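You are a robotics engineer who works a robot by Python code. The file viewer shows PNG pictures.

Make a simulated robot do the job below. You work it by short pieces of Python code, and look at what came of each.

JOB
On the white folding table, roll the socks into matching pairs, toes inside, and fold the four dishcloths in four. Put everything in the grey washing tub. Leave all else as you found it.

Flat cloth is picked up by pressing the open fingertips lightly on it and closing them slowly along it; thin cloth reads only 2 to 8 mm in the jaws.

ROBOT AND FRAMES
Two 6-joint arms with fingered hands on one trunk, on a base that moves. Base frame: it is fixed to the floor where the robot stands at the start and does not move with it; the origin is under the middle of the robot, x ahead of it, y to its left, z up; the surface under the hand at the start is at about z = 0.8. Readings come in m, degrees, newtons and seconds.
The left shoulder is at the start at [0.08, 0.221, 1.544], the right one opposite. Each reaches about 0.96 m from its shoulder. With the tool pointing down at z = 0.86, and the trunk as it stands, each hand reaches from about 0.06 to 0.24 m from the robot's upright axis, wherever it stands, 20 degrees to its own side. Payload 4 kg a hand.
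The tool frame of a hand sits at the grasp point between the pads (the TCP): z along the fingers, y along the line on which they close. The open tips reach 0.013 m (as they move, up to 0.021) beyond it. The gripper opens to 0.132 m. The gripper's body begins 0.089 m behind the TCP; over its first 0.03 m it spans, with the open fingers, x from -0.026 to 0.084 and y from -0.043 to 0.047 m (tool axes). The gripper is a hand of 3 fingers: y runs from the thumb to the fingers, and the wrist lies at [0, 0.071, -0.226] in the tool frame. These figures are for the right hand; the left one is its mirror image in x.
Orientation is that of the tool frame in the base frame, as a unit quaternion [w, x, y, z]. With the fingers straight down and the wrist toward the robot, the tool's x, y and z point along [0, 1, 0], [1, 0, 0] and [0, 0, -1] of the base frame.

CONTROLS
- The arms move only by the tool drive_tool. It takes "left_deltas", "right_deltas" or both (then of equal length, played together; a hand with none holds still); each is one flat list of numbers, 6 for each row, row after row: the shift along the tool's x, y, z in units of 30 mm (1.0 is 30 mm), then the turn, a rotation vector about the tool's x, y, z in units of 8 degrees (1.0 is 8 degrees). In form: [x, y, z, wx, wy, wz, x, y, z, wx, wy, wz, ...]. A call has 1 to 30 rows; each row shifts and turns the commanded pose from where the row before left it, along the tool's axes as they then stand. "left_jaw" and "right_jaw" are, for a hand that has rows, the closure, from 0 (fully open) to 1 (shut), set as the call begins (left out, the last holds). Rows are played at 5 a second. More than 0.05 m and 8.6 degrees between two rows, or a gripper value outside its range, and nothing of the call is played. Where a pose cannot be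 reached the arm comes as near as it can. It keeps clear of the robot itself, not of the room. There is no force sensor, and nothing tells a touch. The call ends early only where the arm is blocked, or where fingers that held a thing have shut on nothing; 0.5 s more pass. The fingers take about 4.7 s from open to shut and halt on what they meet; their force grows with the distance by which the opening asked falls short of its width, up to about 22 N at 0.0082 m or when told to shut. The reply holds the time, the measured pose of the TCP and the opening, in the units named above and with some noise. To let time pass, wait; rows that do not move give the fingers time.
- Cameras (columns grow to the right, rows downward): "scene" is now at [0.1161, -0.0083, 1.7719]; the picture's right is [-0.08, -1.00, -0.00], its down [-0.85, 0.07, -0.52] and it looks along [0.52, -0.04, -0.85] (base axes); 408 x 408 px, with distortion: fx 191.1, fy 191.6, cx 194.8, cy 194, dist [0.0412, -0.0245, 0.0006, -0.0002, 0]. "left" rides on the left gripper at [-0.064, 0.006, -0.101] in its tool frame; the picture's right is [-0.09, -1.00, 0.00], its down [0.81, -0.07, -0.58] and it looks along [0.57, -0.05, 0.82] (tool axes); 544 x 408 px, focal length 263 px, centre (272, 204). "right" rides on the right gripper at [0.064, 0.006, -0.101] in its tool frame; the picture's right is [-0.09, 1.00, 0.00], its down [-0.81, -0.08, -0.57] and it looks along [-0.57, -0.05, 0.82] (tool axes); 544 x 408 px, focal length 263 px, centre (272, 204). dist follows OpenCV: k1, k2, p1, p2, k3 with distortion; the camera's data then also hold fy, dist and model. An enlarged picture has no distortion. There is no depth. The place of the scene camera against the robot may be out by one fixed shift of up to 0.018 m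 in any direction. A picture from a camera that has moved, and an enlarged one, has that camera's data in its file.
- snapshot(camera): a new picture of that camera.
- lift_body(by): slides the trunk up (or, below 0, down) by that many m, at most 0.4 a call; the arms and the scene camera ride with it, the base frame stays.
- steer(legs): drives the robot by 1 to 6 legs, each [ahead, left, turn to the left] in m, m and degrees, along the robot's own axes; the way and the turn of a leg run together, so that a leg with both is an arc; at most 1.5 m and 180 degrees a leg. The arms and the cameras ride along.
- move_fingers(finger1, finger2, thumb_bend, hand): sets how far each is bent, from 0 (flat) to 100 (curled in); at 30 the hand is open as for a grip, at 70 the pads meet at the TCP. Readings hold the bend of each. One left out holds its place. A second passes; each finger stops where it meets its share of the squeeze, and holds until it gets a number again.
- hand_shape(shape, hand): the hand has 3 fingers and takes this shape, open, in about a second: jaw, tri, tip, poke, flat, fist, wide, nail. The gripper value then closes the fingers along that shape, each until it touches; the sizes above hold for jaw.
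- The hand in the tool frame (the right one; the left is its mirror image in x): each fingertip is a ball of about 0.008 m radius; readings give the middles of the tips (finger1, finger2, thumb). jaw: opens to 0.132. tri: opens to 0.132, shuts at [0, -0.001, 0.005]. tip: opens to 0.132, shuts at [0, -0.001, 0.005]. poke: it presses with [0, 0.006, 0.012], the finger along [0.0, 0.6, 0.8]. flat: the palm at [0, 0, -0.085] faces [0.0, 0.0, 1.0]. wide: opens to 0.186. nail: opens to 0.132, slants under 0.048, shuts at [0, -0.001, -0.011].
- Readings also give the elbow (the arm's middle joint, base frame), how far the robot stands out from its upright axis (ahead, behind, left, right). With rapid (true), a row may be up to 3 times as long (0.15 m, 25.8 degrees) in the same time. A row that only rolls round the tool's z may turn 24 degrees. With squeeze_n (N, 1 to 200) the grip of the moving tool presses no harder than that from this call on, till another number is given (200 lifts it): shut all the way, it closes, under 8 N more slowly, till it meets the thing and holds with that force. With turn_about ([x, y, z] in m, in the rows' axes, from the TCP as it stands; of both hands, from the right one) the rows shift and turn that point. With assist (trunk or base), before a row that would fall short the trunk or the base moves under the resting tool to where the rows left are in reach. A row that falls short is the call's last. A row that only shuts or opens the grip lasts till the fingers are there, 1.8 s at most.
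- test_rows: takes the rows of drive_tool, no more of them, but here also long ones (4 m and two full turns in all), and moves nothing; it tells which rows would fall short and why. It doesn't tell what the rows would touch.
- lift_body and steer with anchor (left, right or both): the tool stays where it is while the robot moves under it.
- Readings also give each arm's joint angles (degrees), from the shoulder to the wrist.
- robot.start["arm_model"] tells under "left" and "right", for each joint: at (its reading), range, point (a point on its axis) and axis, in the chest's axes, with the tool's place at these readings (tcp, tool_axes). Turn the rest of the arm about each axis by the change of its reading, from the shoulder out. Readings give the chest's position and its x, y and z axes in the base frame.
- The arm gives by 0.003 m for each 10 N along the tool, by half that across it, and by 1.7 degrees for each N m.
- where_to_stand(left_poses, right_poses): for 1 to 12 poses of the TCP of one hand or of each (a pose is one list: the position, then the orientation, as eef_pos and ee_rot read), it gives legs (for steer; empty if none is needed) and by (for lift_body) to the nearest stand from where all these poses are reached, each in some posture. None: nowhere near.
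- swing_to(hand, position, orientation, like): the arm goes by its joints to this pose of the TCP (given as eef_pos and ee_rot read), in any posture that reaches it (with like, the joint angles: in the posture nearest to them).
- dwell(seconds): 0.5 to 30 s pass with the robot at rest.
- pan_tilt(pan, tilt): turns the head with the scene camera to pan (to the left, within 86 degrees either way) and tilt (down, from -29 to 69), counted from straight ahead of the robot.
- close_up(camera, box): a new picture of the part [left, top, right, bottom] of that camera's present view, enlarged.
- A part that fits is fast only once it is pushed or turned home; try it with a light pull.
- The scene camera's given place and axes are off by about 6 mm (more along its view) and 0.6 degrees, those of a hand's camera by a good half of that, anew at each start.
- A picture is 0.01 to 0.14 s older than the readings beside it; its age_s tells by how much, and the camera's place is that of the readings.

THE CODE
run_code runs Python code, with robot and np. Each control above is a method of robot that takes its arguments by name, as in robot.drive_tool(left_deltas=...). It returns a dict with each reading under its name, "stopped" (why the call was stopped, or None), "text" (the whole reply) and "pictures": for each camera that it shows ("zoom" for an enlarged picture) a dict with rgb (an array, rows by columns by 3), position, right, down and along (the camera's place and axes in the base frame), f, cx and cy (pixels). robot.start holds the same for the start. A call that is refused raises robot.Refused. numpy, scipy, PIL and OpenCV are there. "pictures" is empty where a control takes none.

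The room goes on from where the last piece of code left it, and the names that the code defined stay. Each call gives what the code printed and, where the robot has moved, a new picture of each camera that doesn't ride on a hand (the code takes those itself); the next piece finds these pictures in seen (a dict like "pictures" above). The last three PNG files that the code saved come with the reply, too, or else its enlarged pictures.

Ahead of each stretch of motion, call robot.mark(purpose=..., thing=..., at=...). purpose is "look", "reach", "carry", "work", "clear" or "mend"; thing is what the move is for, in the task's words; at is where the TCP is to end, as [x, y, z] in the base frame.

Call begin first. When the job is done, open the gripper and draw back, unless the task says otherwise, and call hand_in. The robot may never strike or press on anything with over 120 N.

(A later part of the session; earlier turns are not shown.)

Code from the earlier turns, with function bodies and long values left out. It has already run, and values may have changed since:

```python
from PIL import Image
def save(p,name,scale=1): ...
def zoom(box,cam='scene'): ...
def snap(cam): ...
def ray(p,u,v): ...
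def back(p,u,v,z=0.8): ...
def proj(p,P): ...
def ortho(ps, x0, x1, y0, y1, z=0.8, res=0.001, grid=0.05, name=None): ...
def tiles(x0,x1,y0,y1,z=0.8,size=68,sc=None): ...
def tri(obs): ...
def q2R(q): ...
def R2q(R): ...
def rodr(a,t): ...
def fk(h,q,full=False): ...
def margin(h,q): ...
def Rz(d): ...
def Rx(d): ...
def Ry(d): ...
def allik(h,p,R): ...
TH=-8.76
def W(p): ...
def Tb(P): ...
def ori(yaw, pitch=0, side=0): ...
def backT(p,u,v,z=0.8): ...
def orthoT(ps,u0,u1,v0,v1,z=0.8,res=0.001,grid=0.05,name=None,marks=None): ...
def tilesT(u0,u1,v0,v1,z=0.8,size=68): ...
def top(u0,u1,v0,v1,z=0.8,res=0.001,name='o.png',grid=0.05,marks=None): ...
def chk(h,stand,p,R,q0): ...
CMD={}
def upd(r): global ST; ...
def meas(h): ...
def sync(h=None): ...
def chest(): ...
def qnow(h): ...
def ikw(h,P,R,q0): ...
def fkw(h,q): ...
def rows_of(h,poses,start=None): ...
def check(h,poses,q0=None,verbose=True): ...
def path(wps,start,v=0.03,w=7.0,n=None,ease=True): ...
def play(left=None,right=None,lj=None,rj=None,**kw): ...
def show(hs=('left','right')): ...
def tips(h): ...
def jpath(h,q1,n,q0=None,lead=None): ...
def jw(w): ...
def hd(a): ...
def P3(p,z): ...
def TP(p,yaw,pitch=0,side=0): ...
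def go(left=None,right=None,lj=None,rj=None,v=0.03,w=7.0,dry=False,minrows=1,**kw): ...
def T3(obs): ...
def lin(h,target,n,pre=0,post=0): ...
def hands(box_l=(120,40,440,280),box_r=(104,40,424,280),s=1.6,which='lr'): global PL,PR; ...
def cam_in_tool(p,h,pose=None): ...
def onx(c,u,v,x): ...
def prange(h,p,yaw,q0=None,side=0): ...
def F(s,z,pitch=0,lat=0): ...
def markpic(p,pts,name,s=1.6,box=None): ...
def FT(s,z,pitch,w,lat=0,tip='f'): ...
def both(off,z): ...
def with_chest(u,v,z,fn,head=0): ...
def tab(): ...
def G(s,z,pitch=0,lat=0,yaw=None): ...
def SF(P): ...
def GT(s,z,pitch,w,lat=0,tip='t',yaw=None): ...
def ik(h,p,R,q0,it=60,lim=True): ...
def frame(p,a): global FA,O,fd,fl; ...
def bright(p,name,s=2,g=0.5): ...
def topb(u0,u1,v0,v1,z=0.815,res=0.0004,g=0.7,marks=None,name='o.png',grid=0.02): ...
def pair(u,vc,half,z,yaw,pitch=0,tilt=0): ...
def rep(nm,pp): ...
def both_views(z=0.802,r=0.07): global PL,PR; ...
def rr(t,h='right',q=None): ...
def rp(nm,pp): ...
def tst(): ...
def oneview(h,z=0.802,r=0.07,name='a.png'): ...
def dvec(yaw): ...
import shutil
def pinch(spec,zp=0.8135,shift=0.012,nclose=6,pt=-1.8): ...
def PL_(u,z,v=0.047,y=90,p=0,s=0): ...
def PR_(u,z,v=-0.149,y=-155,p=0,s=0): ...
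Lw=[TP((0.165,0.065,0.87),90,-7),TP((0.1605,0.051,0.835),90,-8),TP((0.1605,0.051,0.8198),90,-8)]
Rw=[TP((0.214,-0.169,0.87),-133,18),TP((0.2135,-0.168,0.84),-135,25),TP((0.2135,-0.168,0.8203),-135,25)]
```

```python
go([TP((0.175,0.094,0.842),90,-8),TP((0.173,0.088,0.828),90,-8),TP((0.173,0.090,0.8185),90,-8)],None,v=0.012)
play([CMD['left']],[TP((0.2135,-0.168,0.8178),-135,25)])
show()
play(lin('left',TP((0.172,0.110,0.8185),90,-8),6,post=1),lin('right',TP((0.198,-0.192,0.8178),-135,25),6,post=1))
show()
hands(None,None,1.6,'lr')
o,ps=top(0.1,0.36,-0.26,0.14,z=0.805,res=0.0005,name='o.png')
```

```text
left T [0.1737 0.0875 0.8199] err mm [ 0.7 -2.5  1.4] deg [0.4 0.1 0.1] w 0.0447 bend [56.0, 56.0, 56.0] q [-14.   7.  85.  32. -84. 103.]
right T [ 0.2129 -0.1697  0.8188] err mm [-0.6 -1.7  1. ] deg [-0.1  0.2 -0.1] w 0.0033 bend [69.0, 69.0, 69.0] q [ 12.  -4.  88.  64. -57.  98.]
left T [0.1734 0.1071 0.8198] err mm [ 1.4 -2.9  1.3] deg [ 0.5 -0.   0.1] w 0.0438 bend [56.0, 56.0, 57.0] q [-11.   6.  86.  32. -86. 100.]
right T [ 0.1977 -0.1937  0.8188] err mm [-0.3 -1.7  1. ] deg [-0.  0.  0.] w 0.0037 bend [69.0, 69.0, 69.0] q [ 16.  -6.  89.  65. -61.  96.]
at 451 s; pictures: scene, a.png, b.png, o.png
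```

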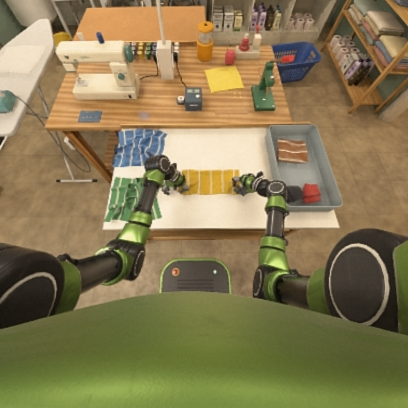

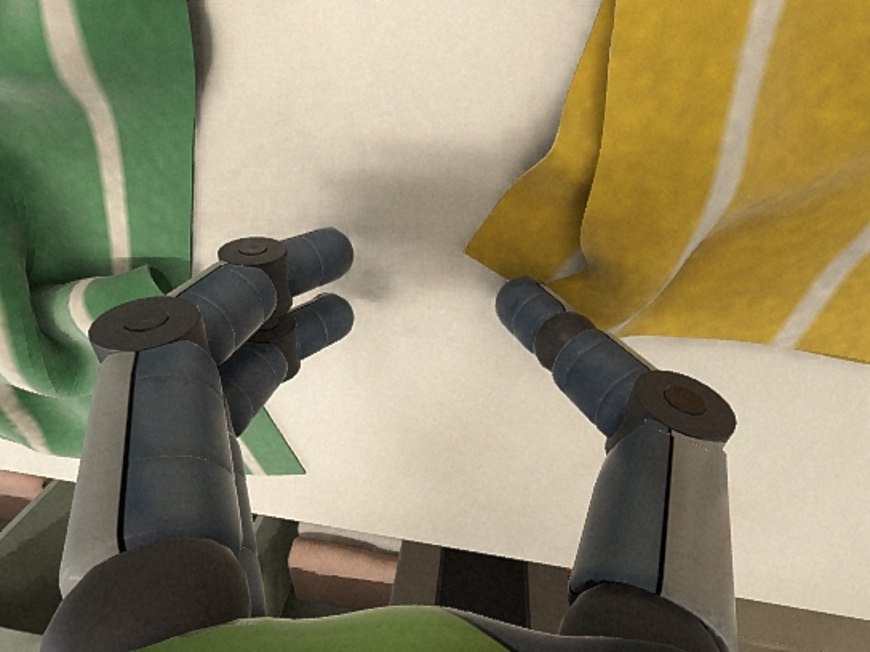

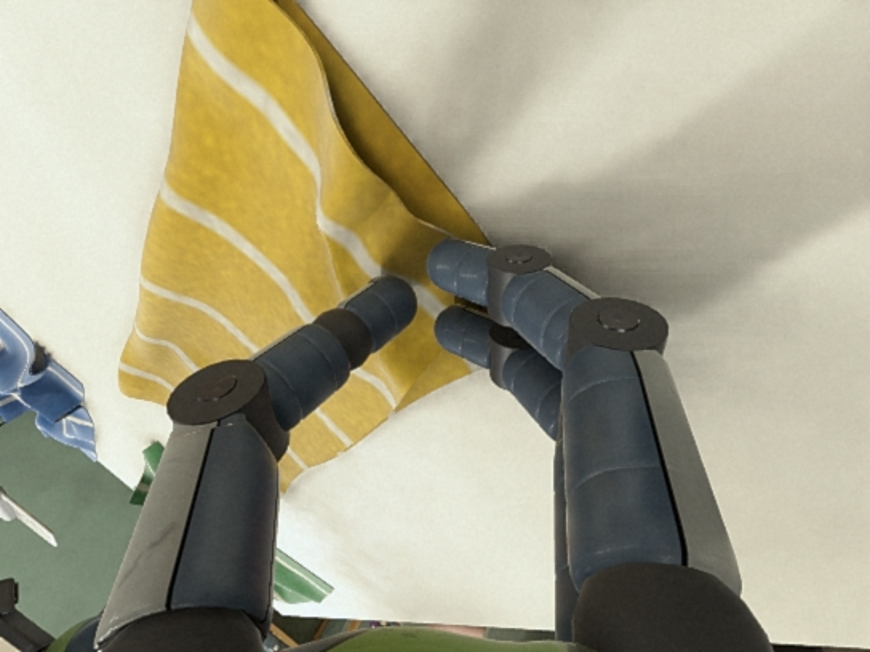

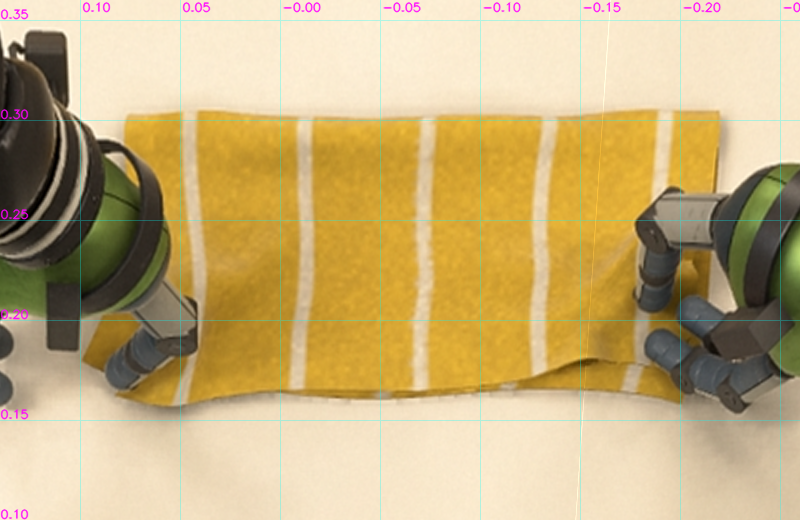

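```python
robot.mark(purpose='reach',thing='yellow dishcloth',at=W((0.232,-0.068,0.815)).tolist())
play([TP((0.172,0.110,0.826),90,-8)],[TP((0.198,-0.192,0.826),-135,25)])
go([TP((0.172,0.12,0.86),90,-6),TP((0.17,0.20,0.93),95)],[TP((0.203,-0.18,0.86),-126,17),TP((0.225,-0.10,0.875),-100,3),TP((0.232,-0.068,0.86),-90,-1)],rj=jw(0.062),v=0.025,w=6)
show()
hands(None,None,1.6,'lr')
o,ps=top(0.1,0.36,-0.26,0.14,z=0.805,res=0.0005,name='o.png')
```

```text
left T [0.1708 0.1987 0.9297] err mm [ 0.8 -1.3 -0.3] deg [-0.1  0.2  0.1] w 0.0454 bend [56.0, 56.0, 56.0] q [   5.    5.  105.   42. -105.  102.]
right T [ 0.2316 -0.069   0.8603] err mm [-0.4 -1.   0.3] deg [ 0.1 -0.  -0. ] w 0.0615 bend [51.0, 51.0, 52.0] q [ -9.  14.  81.  38. -88. 100.]
at 454 s; pictures: scene, a.png, b.png, o.png
```

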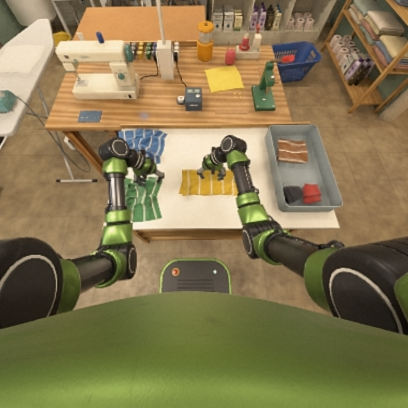

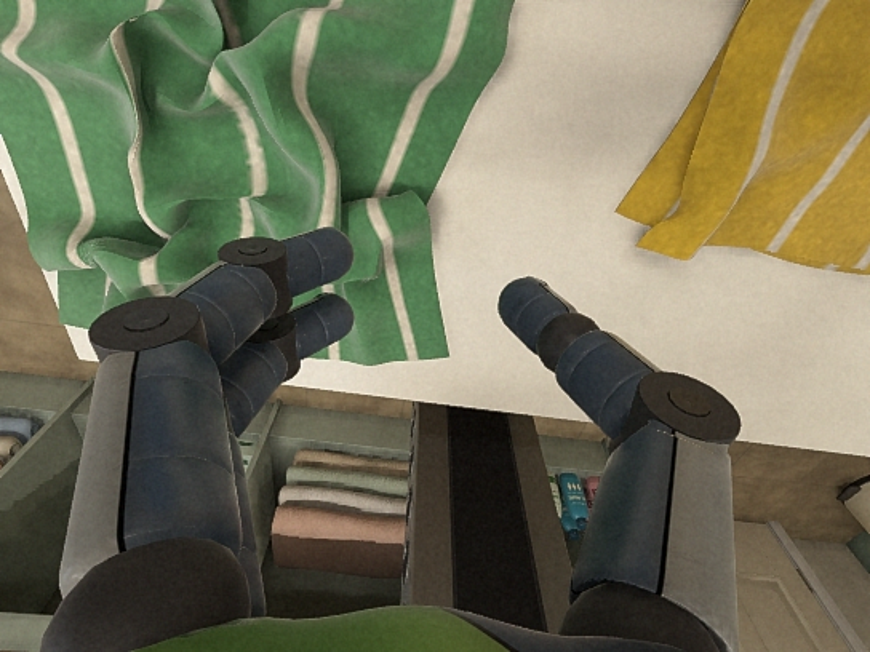

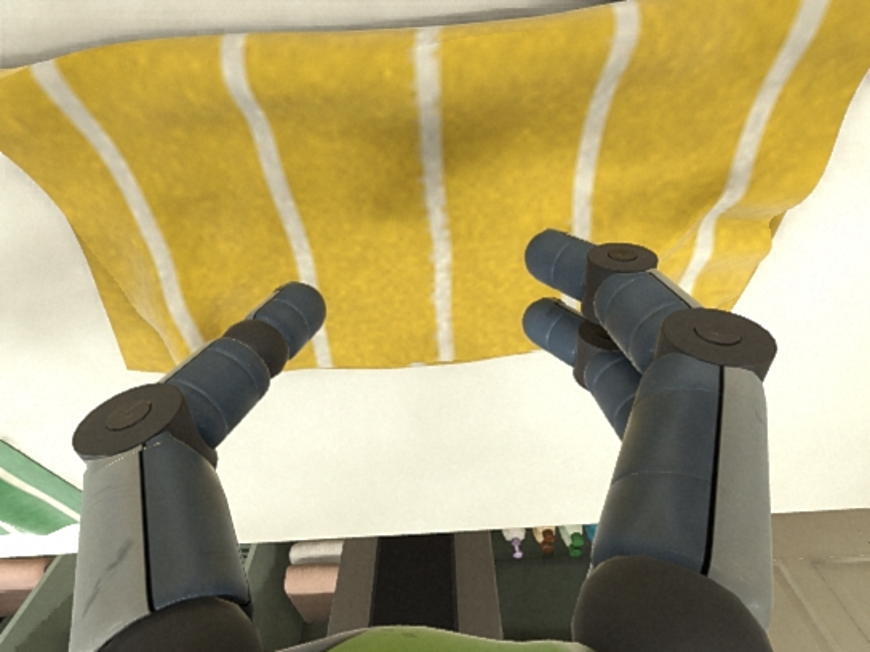

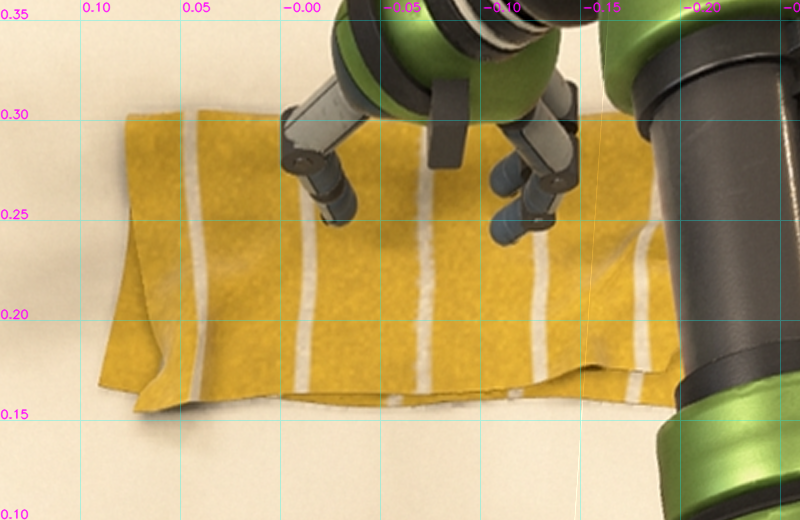

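```python
def midpinch(u,v,y):
    go(None,[TP((u,v,0.824),y,-1.2)],v=0.018)
    play(None,[TP((u,v,0.818),y,-1.2),TP((u,v,0.8143),y,-1.2),TP((u,v,0.8143),y,-1.2)])
    show(('right',))
    play(None,[CMD['right']]*13,rj=1)
    show(('right',))
midpinch(0.231,-0.067,-91)
hands(None,None,1.6,'r')
o,ps=top(0.1,0.36,-0.26,0.14,z=0.805,res=0.0005,name='o.png')
```

```text
right T [ 0.231  -0.0675  0.8161] err mm [-0.  -0.5  1.8] deg [ 0.4 -0.  -0.1] w 0.0614 bend [51.0, 51.0, 52.0] q [ -9.  15.  73.  39. -82.  96.]
right T [ 0.2314 -0.0676  0.8163] err mm [ 0.4 -0.6  2. ] deg [ 0.  -0.  -0.1] w 0.0 bend [71.0, 71.0, 68.0] q [ -9.  15.  73.  39. -82.  96.]
at 461 s; pictures: scene, b.png, o.png
```

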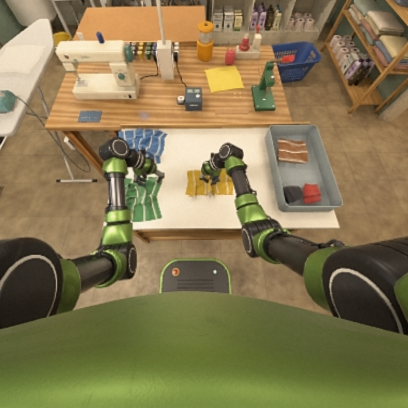

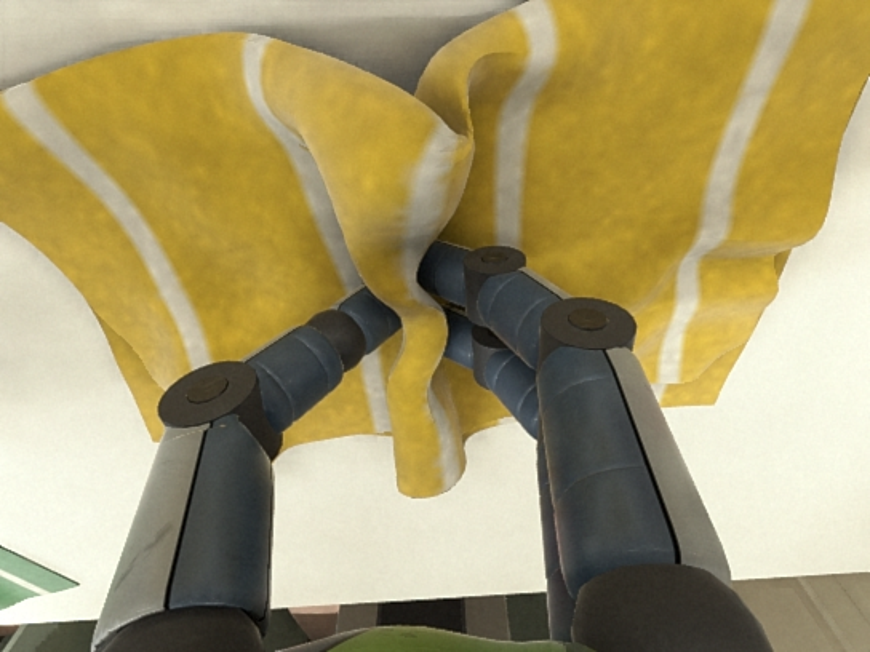

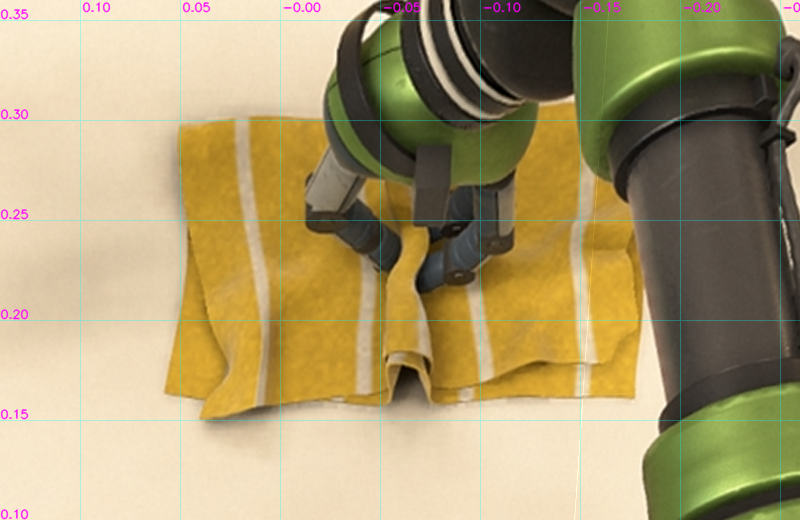

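```python
wps=[TP((0.231,-0.067,0.87),-91),TP((0.231,-0.069,0.96),-92),TP((0.245,-0.12,1.035),-103,2),TP((0.32,-0.30,1.065),-135,8),TP((0.43,-0.46,1.055),-166,14),TP((0.475,-0.505,1.0),-174,16)]
go(None,wps,dry=True)
robot.mark(purpose='work',thing='fold the yellow dishcloth a second time',at=W((0.231,-0.069,0.96)).tolist())
ps_=go(None,wps,v=0.024,w=5.5,dry=True)['right']
k=[i for i,p in enumerate(ps_) if p[0][2]>0.965][0]
play(None,ps_[:k])
robot.mark(purpose='carry',thing='yellow dishcloth',at=W((0.38,-0.505,0.86)).tolist())
play(None,ps_[k:])
show(('right',))
hands(None,None,1.6,'r')
save(zoom((250,105,330,185),'scene'),'o.png',1.6)
```

```text
right rows 25 min margin 11 max joint step 12 bad [] end q [ 28.  53.  33.  42. -44. 126.]
right rows 31 min margin 11 max joint step 10 bad [] end q [ 28.  53.  33.  42. -44. 127.]
right T [ 0.4758 -0.5059  0.9994] err mm [ 0.8 -0.9 -0.6] deg [ 0.  -0.1  0. ] w 0.0 bend [72.0, 71.0, 67.0] q [ 28.  51.  37.  41. -45. 128.]
at 470 s; pictures: scene, b.png, o.png
```

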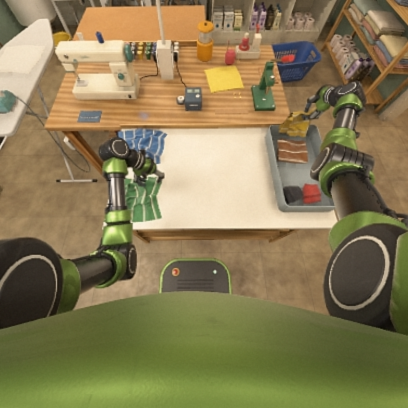

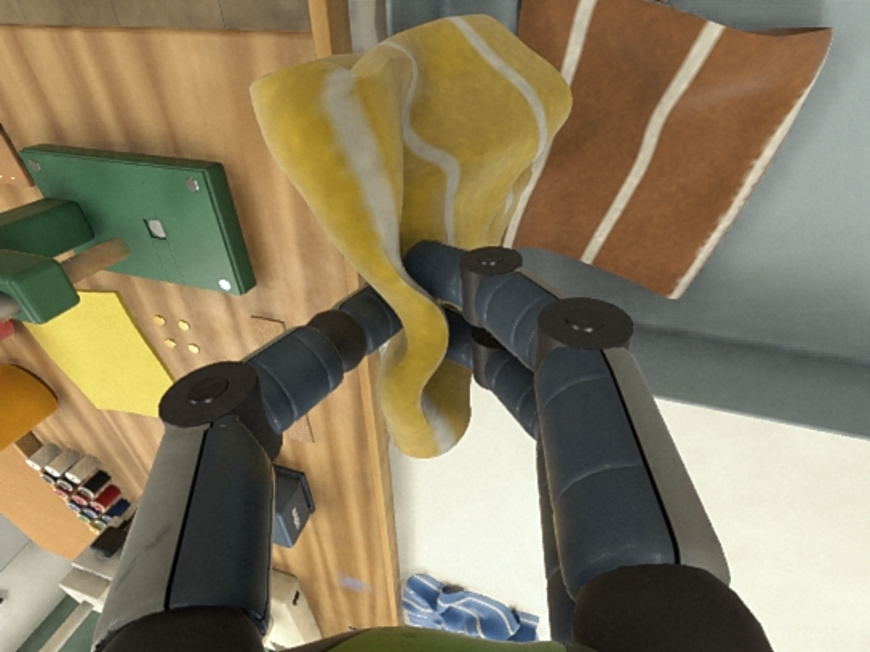

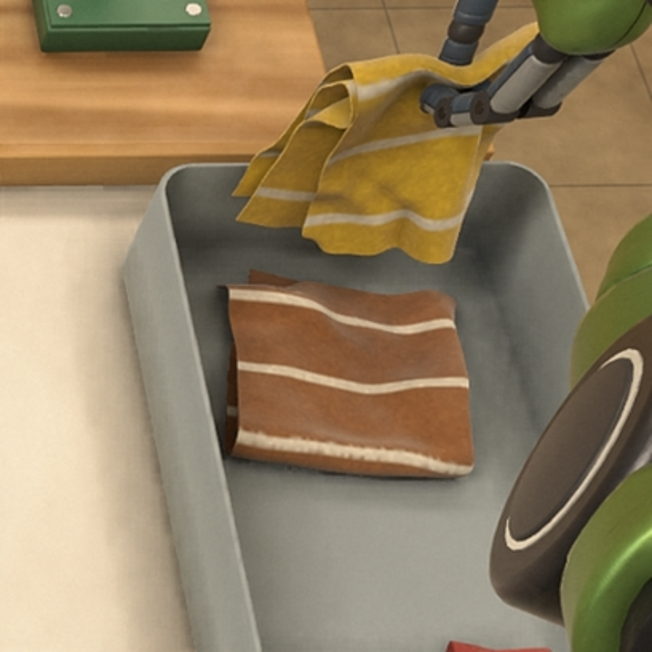

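```python
wps=[TP((0.469,-0.505,0.972),-175,16),TP((0.446,-0.505,0.945),-176,18),TP((0.42,-0.505,0.921),-177,25),TP((0.392,-0.505,0.889),-178,35),TP((0.370,-0.505,0.860),-178,46)]
go(None,wps,v=0.014,w=4)
show(('right',))
hands(None,None,1.6,'r')
save(zoom((255,115,335,195),'scene'),'o.png',1.6)
```

```text
right T [ 0.3701 -0.5056  0.8603] err mm [ 0.1 -0.6  0.3] deg [ 0.  -0.1 -0.2] w 0.0 bend [72.0, 71.0, 67.0] q [ 38.  25.  44. 108. -42.  63.]
at 474 s; pictures: scene, b.png, o.png
```

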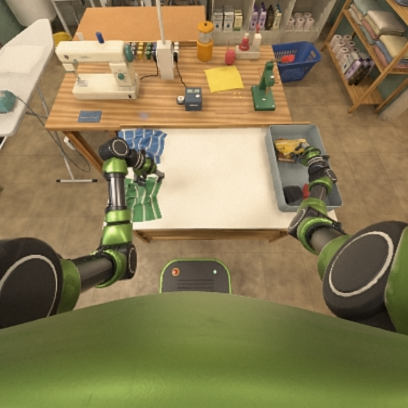

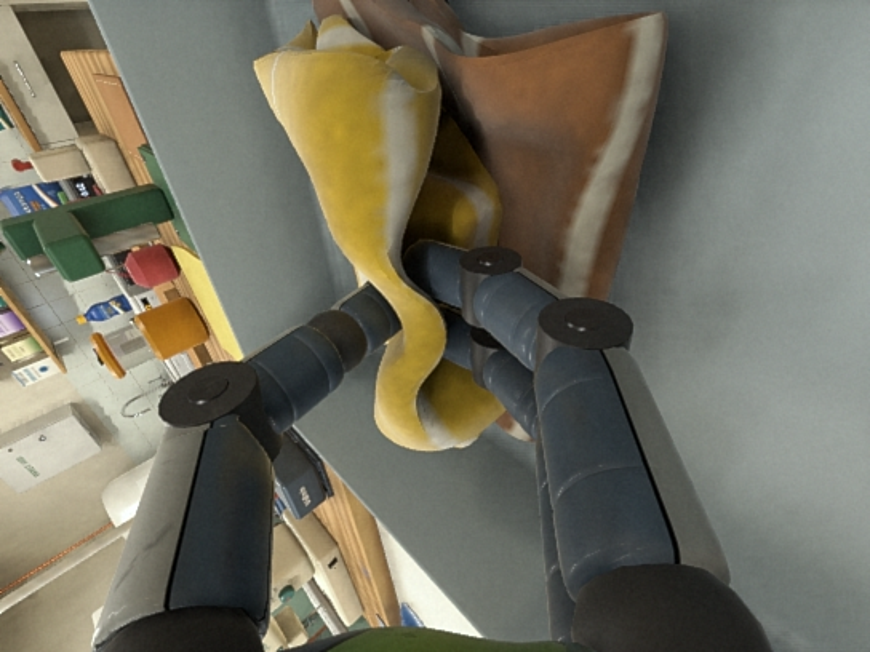

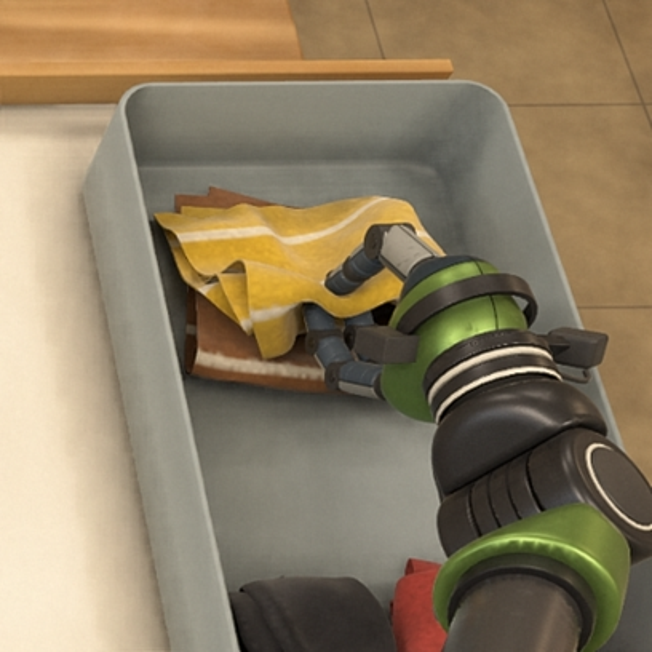

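```python
go(None,[TP((0.348,-0.506,0.853),-178,47)],v=0.01,w=4)
show(('right',))
hands(None,None,1.6,'r')
save(zoom((265,125,320,180),'scene'),'o.png',1.8)
```

```text
right T [ 0.348  -0.5067  0.8528] err mm [ 0.  -0.7 -0.2] deg [ 0.1 -0.3 -0. ] w 0.0 bend [72.0, 71.0, 67.0] q [ 39.  22.  47. 109. -44.  62.]
at 476 s; pictures: scene, b.png, o.png
```

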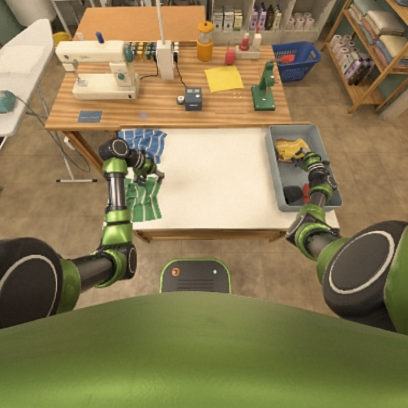

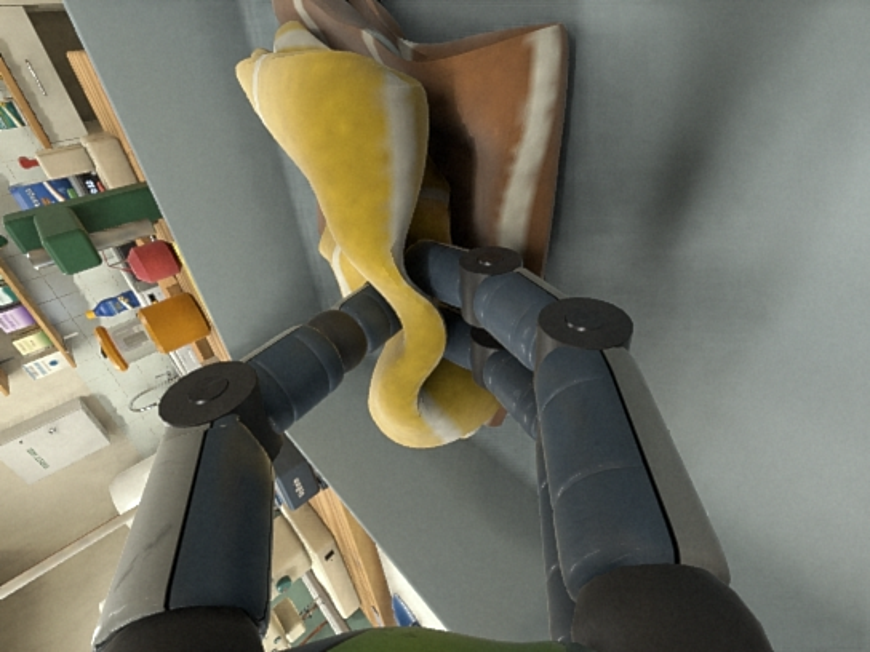

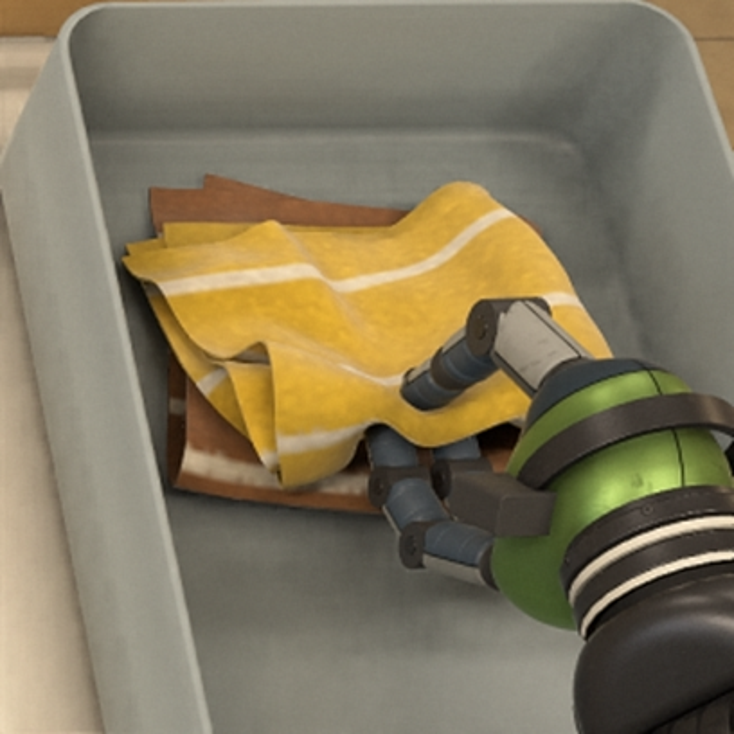

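```python
robot.mark(purpose='clear',thing='yellow dishcloth',at=W((0.28,-0.42,0.96)).tolist())
play(None,[CMD['right']]*4,rj=jw(0.028))
go(None,[TP((0.325,-0.506,0.851),-178,43),TP((0.30,-0.506,0.858),-178,36),TP((0.288,-0.50,0.895),-172,26),TP((0.27,-0.46,0.955),-155,14),TP((0.25,-0.36,0.965),-130,5)],v=0.018,w=6)
show(('right',))
hands(None,None,1.6,'r')
save(zoom((265,125,320,180),'scene'),'o.png',1.8)
```

```text
right T [ 0.2501 -0.3609  0.9647] err mm [ 0.1 -0.9 -0.3] deg [0.2 0.2 0.1] w 0.0298 bend [61.0, 61.0, 61.0] q [ 27.  17.  93.  44. -95. 113.]
at 483 s; pictures: scene, b.png, o.png
```

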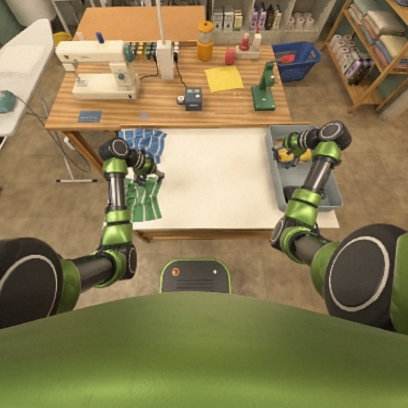

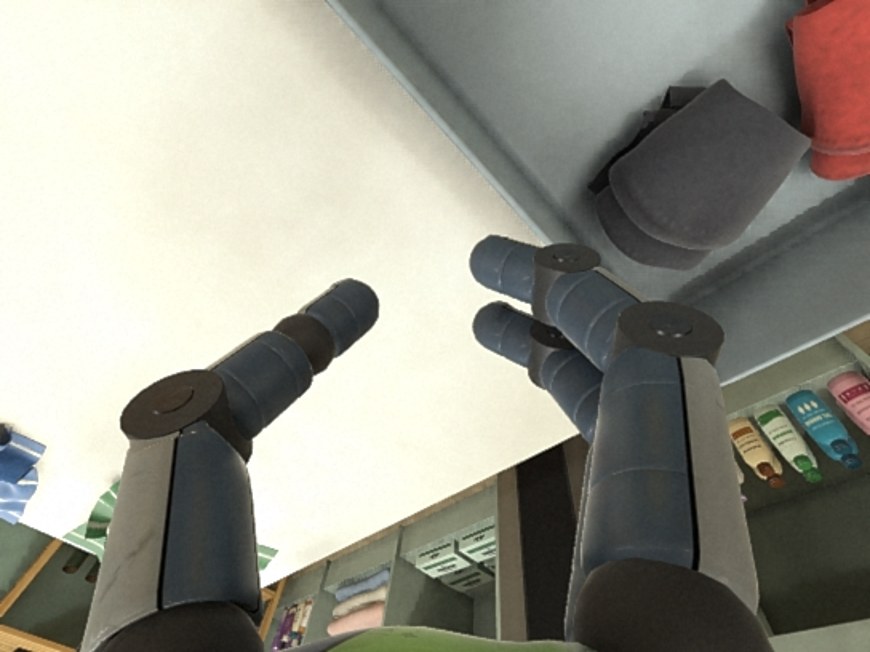

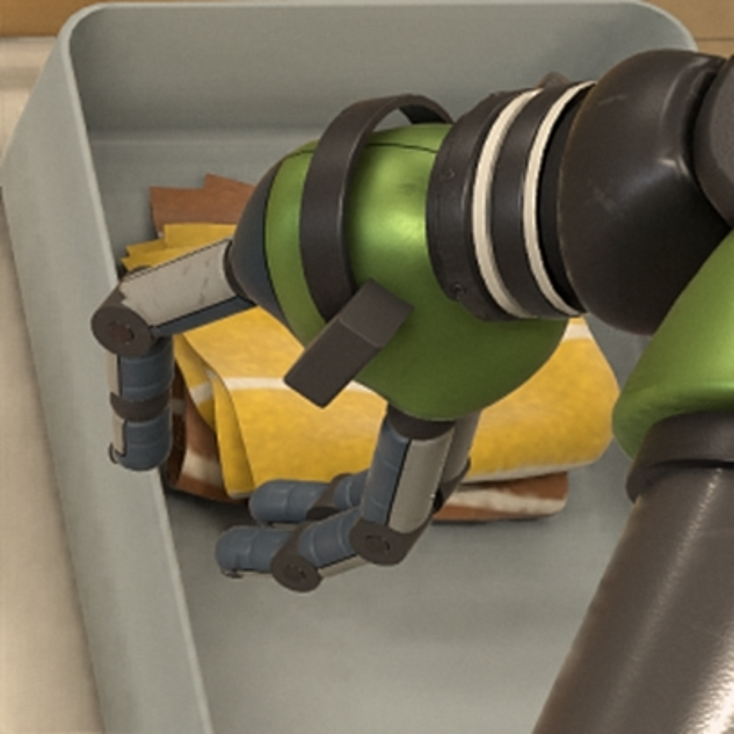

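```python
def tst():
    rp('blue pick',(TP((0.345,0.39,0.814),92),TP((0.367,0.225,0.814),-100)))
    rp('green pick',(TP((0.05,0.39,0.814),92),TP((0.068,0.20,0.814),-92)))
    for (u,vc,z) in [(0.11,0.13,1.06),(0.30,0.13,0.90)]:
        rp(str((u,vc,z)),pair(u,vc,0.10,z,100,8))
    for (u,z,y,p) in [(0.34,1.03,-174,14),(0.335,0.96,-174,14),(0.28,0.91,-177,24),(0.24,0.86,-178,35)]:
        print('   tub',u,z,p,rr(TP((u,-0.505,z),y,p)))
for (u,v,z) in [(-0.305,0.15,1.45),(-0.305,0.18,1.45),(-0.305,0.18,1.40),(-0.305,0.21,1.40),(-0.305,0.18,1.37)]:
    print('stand',u,v,z); with_chest(u,v,z,tst)
o,ps=top(-0.02,0.6,0.1,0.5,z=0.803,res=0.0007,name='o.png')
```

```text
stand -0.305 0.15 1.45
blue pick | [  9  39  32  40 -80  73] m30  | [-21  47  18  44 -50  97] m16 X0.026
green pick | [  18  -14  104   39 -100   78] m14  | [-34  -4  94  34 -68 120] m46 
(0.11, 0.13, 1.06) | [  -7    1  131   47 -106  132] m9  | [   0    0  131   51 -110  128] m4 
(0.3, 0.13, 0.9) | [ -5  21  75  46 -83 105] m31  | [  0  21  76  47 -87 101] m28 
   tub 0.34 1.03 14 [ 45  44  55  43 -67 123] m48 
   tub 0.335 0.96 14 [ 45  44  44  48 -59 114] m42 
   tub 0.28 0.91 24 [ 52  32  54  61 -56 103] m51 
   tub 0.24 0.86 35 [ 58  27  46  82 -57  80] m44 
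stand -0.305 0.18 1.45
blue pick | [  6  38  35  41 -79  76] m33  | [-19  47  19  45 -52  95] m16 X0.019
green pick | [ 12 -15 105  39 -96  82] m18  | [-30  -6  97  35 -71 116] m44 
(0.11, 0.13, 1.06) | [ -13    1  130   45 -103  135] m11  | [   5    0  131   54 -113  125] m1 
(0.3, 0.13, 0.9) | [ -8  21  74  46 -81 107] m34  | [  3  21  75  48 -89  99] m25 
   tub 0.34 1.03 14 [ 47  50  46  46 -65 118] m43 
   tub 0.335 0.96 14 [ 47  52  29  52 -56 106] m27 
   tub 0.28 0.91 24 [ 53  37  44  64 -56  97] m41 
   tub 0.24 0.86 35 [ 59  35  33  85 -58  74] m31 
stand -0.305 0.18 1.4
blue pick | [  6  33  52  40 -89  84] m26  | [-18  46  28  41 -60 102] m26 
green pick | [  12  -15  113   40 -103   88] m12  | [-30  -6 105  34 -78 121] m37 
(0.11, 0.13, 1.06) | [ -13    7  134   47 -110  142] m5  | [   5    6  135   58 -115  134] m0 X0.025
(0.3, 0.13, 0.9) | [ -8  22  82  45 -87 112] m28  | [  3  21  83  48 -95 105] m20 
   tub 0.34 1.03 14 [ 47  50  53  43 -70 124] m44 
   tub 0.335 0.96 14 [ 47  49  44  47 -63 116] m41 
   tub 0.28 0.91 24 [ 53  35  56  59 -61 108] m53 
   tub 0.24 0.86 35 [ 59  29  52  77 -60  89] m47 
stand -0.305 0.21 1.4
blue pick | [  3  33  52  40 -87  86] m28  | [-16  42  35  40 -64 102] m33 
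green pick | [  6 -16 114  40 -99  92] m16  | [-25  -9 107  36 -80 117] m34 
(0.11, 0.13, 1.06) | [ -18    8  132   44 -107  144] m7  | [  11    7  134   61 -115  132] m0 X0.044
(0.3, 0.13, 0.9) | [-11  23  81  44 -84 114] m30  | [  7  22  82  48 -97 103] m17 
   tub 0.34 1.03 14 [ 49  56  41  46 -67 119] m39 
   tub 0.335 0.96 14 [ 49  57  27  51 -59 108] m24 
   tub 0.28 0.91 24 [ 55  41  45  62 -60 102] m43 
   tub 0.24 0.86 35 [ 61  36  40  80 -61  83] m38 
stand -0.305 0.18 1.37
blue pick | [  6  32  58  40 -93  87] m22  | [-18  42  40  38 -66 108] m38 
green pick | [  12  -15  118   41 -107   91] m8  | [-30  -6 110  34 -82 124] m33 
(0.11, 0.13, 1.06) | [ -13   11  135   48 -114  146] m1  | [   6   10  136   61 -115  140] m0 X0.046
(0.3, 0.13, 0.9) | [ -8  23  86  45 -90 116] m25  | [  3  22  87  48 -98 109] m17 
   tub 0.34 1.03 14 [ 47  51  56  42 -73 127] m41 
   tub 0.335 0.96 14 [ 47  49  49  45 -67 120] m46 
   tub 0.28 0.91 24 [ 53  35  61  57 -64 113] m51 
   tub 0.24 0.86 35 [ 59  28  59  74 -62  95] m47
at 483 s; pictures: o.png
```

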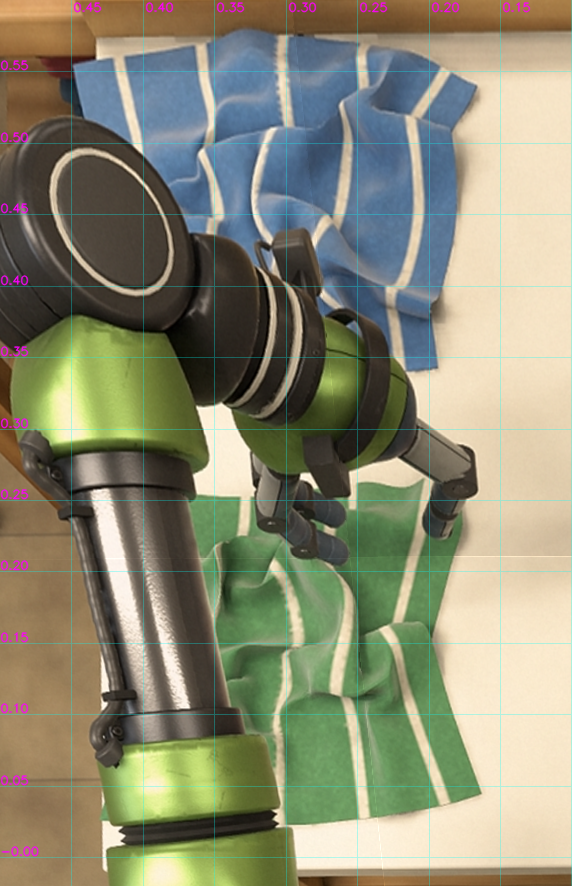

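```python
robot.mark(purpose='reach',thing='green dishcloth',at=W((0.068,0.205,0.814)).tolist())
r=upd(robot.steer(legs=[[0.004,0.17,0]])); print(r['stopped']); sync()
c,Rc=chest(); print(Tb(c),np.degrees(np.arctan2(Rc[1,0],Rc[0,0]))-TH)
show()
o,ps=top(-0.03,0.32,0.1,0.5,z=0.803,res=0.0005,name='o.png')
hands(None,None,1.6,'l')
save(zoom((290,125,350,185),'scene'),'b.png',1.8)
```

```text
None
[-0.3116  0.1786  1.4499] -0.05243980424978467
left T [0.1746 0.3665 0.9294] err mm [0. 0. 0.] deg [0. 0. 0.] w 0.0454 bend [56.0, 56.0, 56.0] q [   5.    5.  105.   42. -105.  102.]
right T [ 0.2526 -0.1932  0.9657] err mm [0. 0. 0.] deg [0. 0. 0.] w 0.0298 bend [61.0, 61.0, 61.0] q [ 27.  17.  93.  44. -95. 113.]
at 485 s; pictures: scene, o.png, a.png, b.png
```

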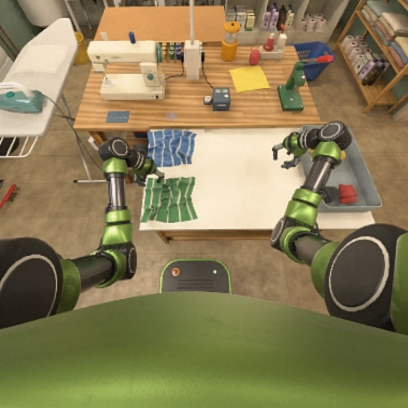

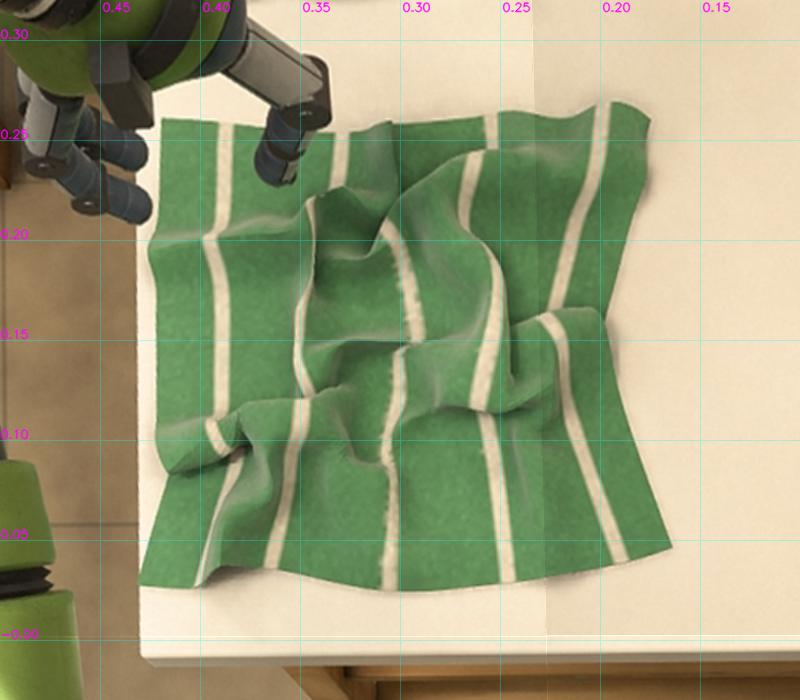

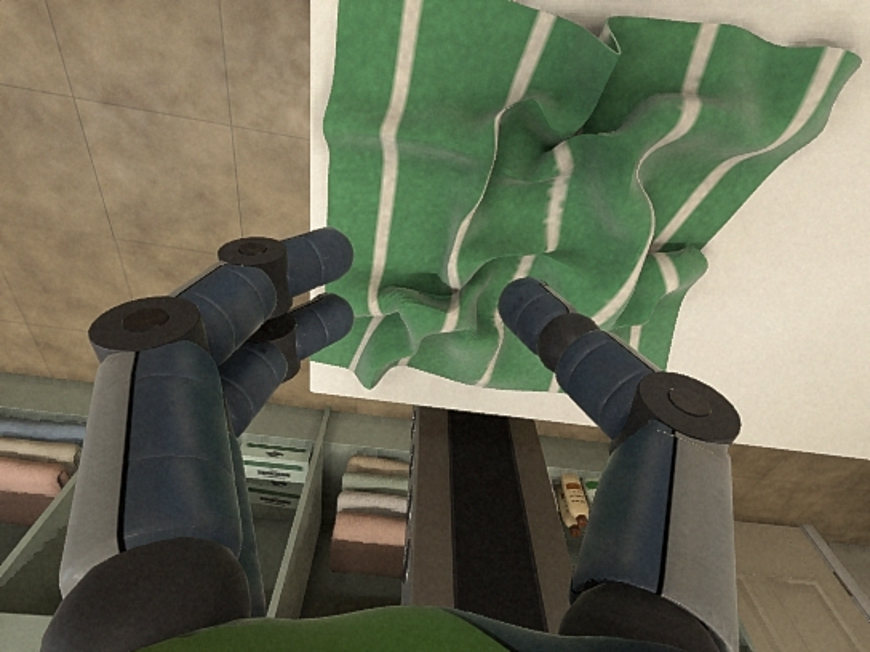

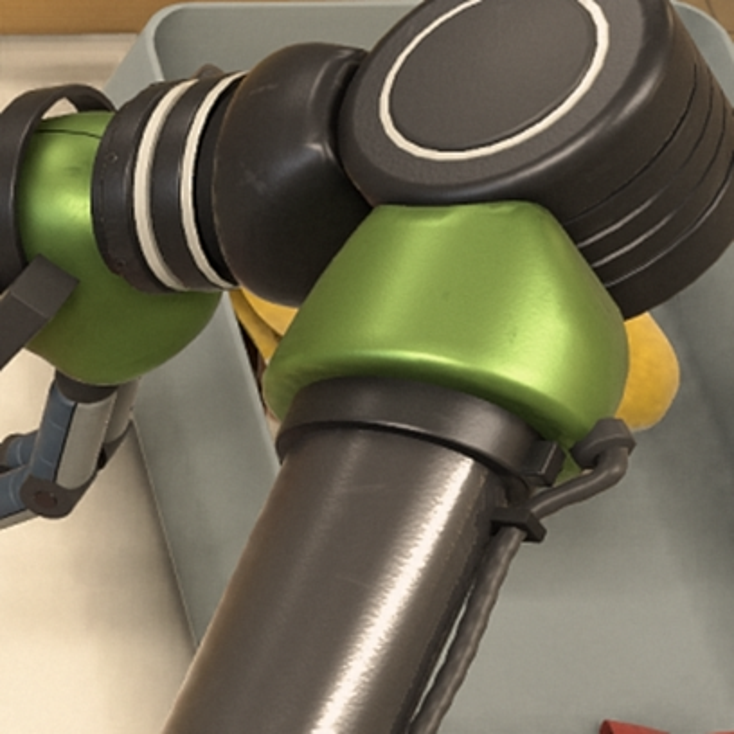

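```python
yL=84; yR=-76
Lw=[TP((0.09,0.383,0.89),88),TP((0.055,0.388,0.855),yL,-1),TP((0.051,0.389,0.838),yL,-1.2)]
Rw=[TP((0.15,0.02,0.93),-105),TP((0.07,0.185,0.87),-80,-1),TP((0.059,0.208,0.83),yR,-1.2)]
go(Lw,Rw,lj=jw(0.031),rj=jw(0.034),v=0.03)
show(); both_views(); print(tips('left'),tips('right'))
save(zoom((285,120,350,185),'scene'),'b.png',1.8)
```

```text
left T [0.0515 0.3885 0.8384] err mm [ 0.5 -0.5  0.4] deg [-0.2 -0.  -0.3] w 0.0309 bend [60.0, 61.0, 60.0] q [  11.  -13.  108.   38. -104.   80.]
right T [0.0584 0.2068 0.8297] err mm [-0.6 -1.2 -0.3] deg [0.3 0.1 0.1] w 0.0353 bend [60.0, 60.0, 60.0] q [-31.  -3.  97.  37. -82. 106.]
[[0.0655 0.4117 0.8344]
 [0.041  0.4136 0.8335]
 [0.0494 0.3642 0.8337]] [[0.0763 0.185  0.8248]
 [0.0537 0.1794 0.8251]
 [0.0523 0.2314 0.8259]]
at 489 s; pictures: scene, a.png, b.png
```

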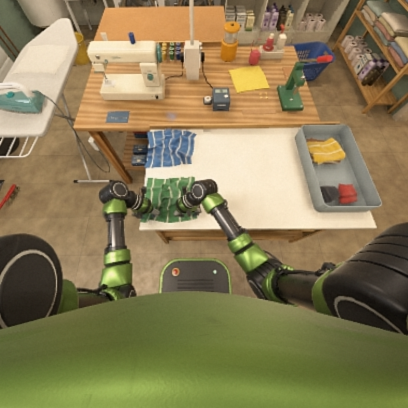

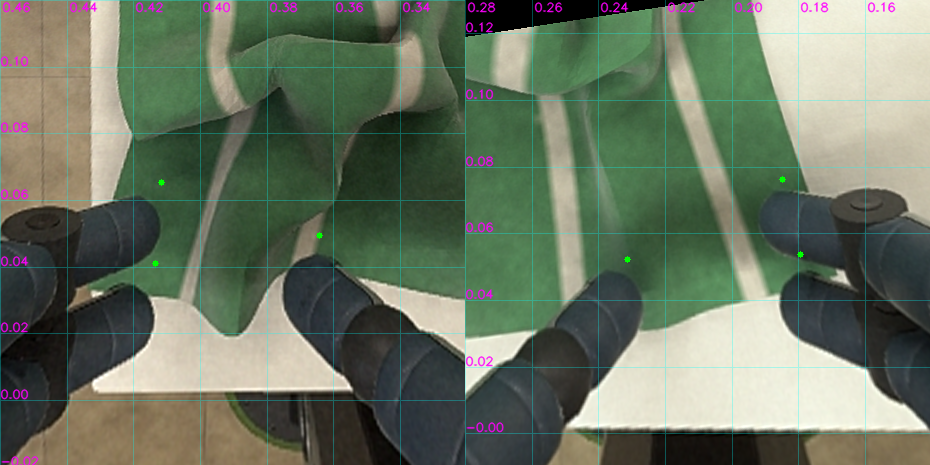

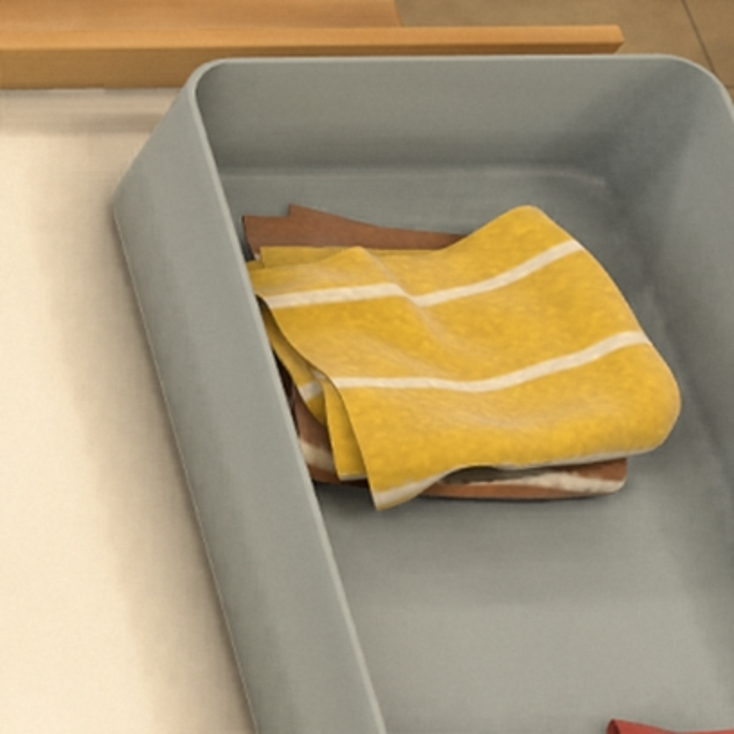

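```python
play([TP((0.052,0.394,0.835),yL,-1.2),TP((0.052,0.397,0.831),yL,-1.2),TP((0.052,0.397,0.827),yL,-1.2)],[TP((0.058,0.211,0.829),yR,-1.2),TP((0.058,0.214,0.828),yR,-1.2),TP((0.058,0.214,0.826),yR,-1.2)],lj=jw(0.023))
pinch({'left':(0.052,0.397,yL),'right':(0.058,0.214,yR)},zp=0.8135,nclose=6,pt=-1.2,shift=0.010)
hands((180,100,350,270),(190,100,360,270),1.4)
```

```text
left T [0.0523 0.3956 0.8155] err mm [ 0.3 -1.4  2. ] deg [-0.1 -0.1 -0.3] w 0.023 bend [63.0, 63.0, 63.0] q [  12.  -12.  103.   37. -102.   76.]
right T [0.0572 0.2124 0.8146] err mm [-0.8 -1.6  1.1] deg [0.3 0.1 0.2] w 0.0355 bend [60.0, 60.0, 60.0] q [-32.  -3.  94.  38. -80. 105.]
left T [0.0515 0.3861 0.8143] err mm [ 0.5 -0.9  0.8] deg [-0.2 -0.  -0.3] w 0.0 bend [73.0, 73.0, 72.0] q [  10.  -13.  104.   38. -100.   78.]
right T [0.0562 0.2231 0.8157] err mm [ 0.6 -0.6  2.2] deg [0.5 0.2 0.1] w 0.0 bend [71.0, 71.0, 70.0] q [-33.  -2.  93.  37. -79. 106.]
at 494 s; pictures: scene, a.png, b.png
```

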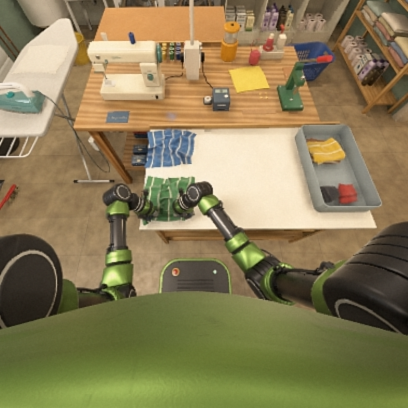

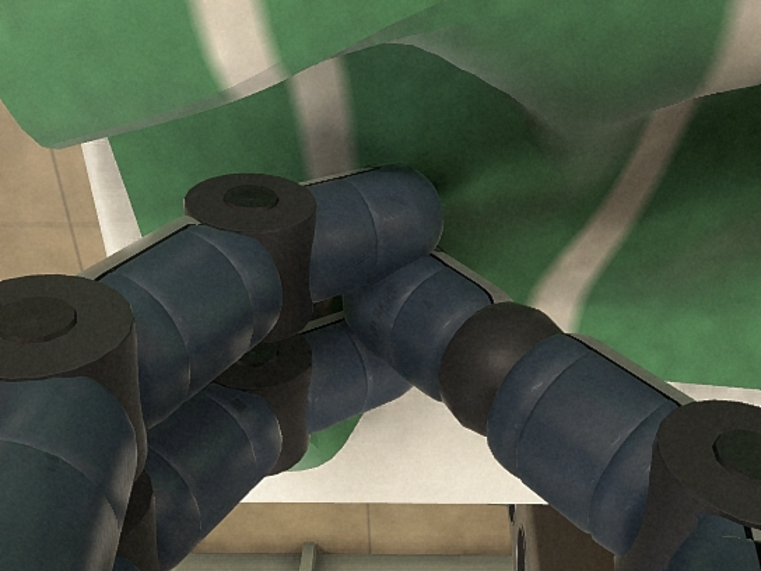

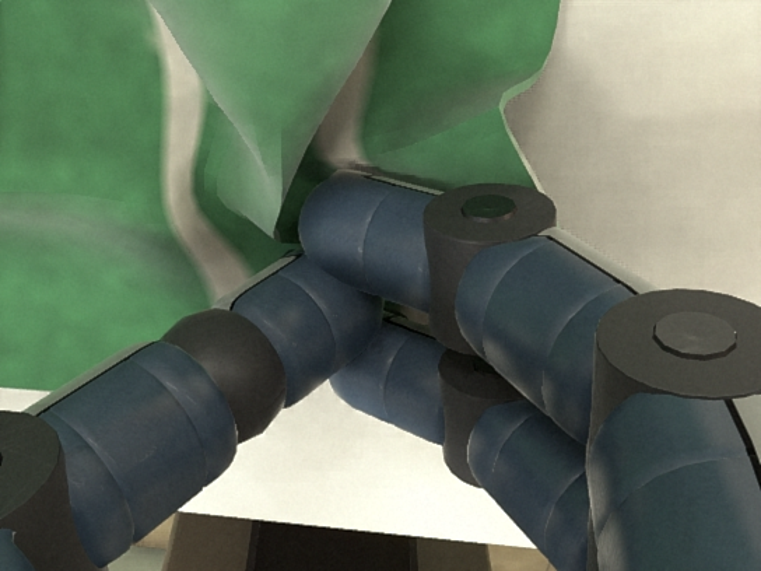

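```python
robot.mark(purpose='mend',thing='green dishcloth',at=W((0.058,0.205,0.814)).tolist())
play([TP((0.051,0.387,0.824),yL,-1.2),TP((0.052,0.388,0.834),yL,-1.2)],[TP((0.056,0.223,0.824),yR,-1.2),TP((0.057,0.22,0.834),yR,-1.2)])
hands((180,100,350,270),(190,100,360,270),1.0); shutil.copy('a.png','c.png'); 
im=np.hstack([np.array(Image.open('c.png')),np.array(Image.open('b.png'))]); Image.fromarray(im).save('b.png'); import os; os.remove('c.png')
play(lin('left',TP((0.056,0.392,0.838),yL,-1.2),3,post=3),lin('right',TP((0.062,0.208,0.836),yR,-1.2),3,post=3),jw(0.037),jw(0.037))
both_views(); print(tips('left'),tips('right'))
o,ps=top(-0.03,0.32,0.1,0.5,z=0.803,res=0.0005,name='o.png')
```

```text
[[0.0709 0.4162 0.8327]
 [0.0467 0.4184 0.8338]
 [0.0532 0.3643 0.8332]] [[0.079  0.1835 0.8306]
 [0.0569 0.1783 0.831 ]
 [0.0551 0.2322 0.8321]]
at 496 s; pictures: scene, b.png, a.png, o.png
```

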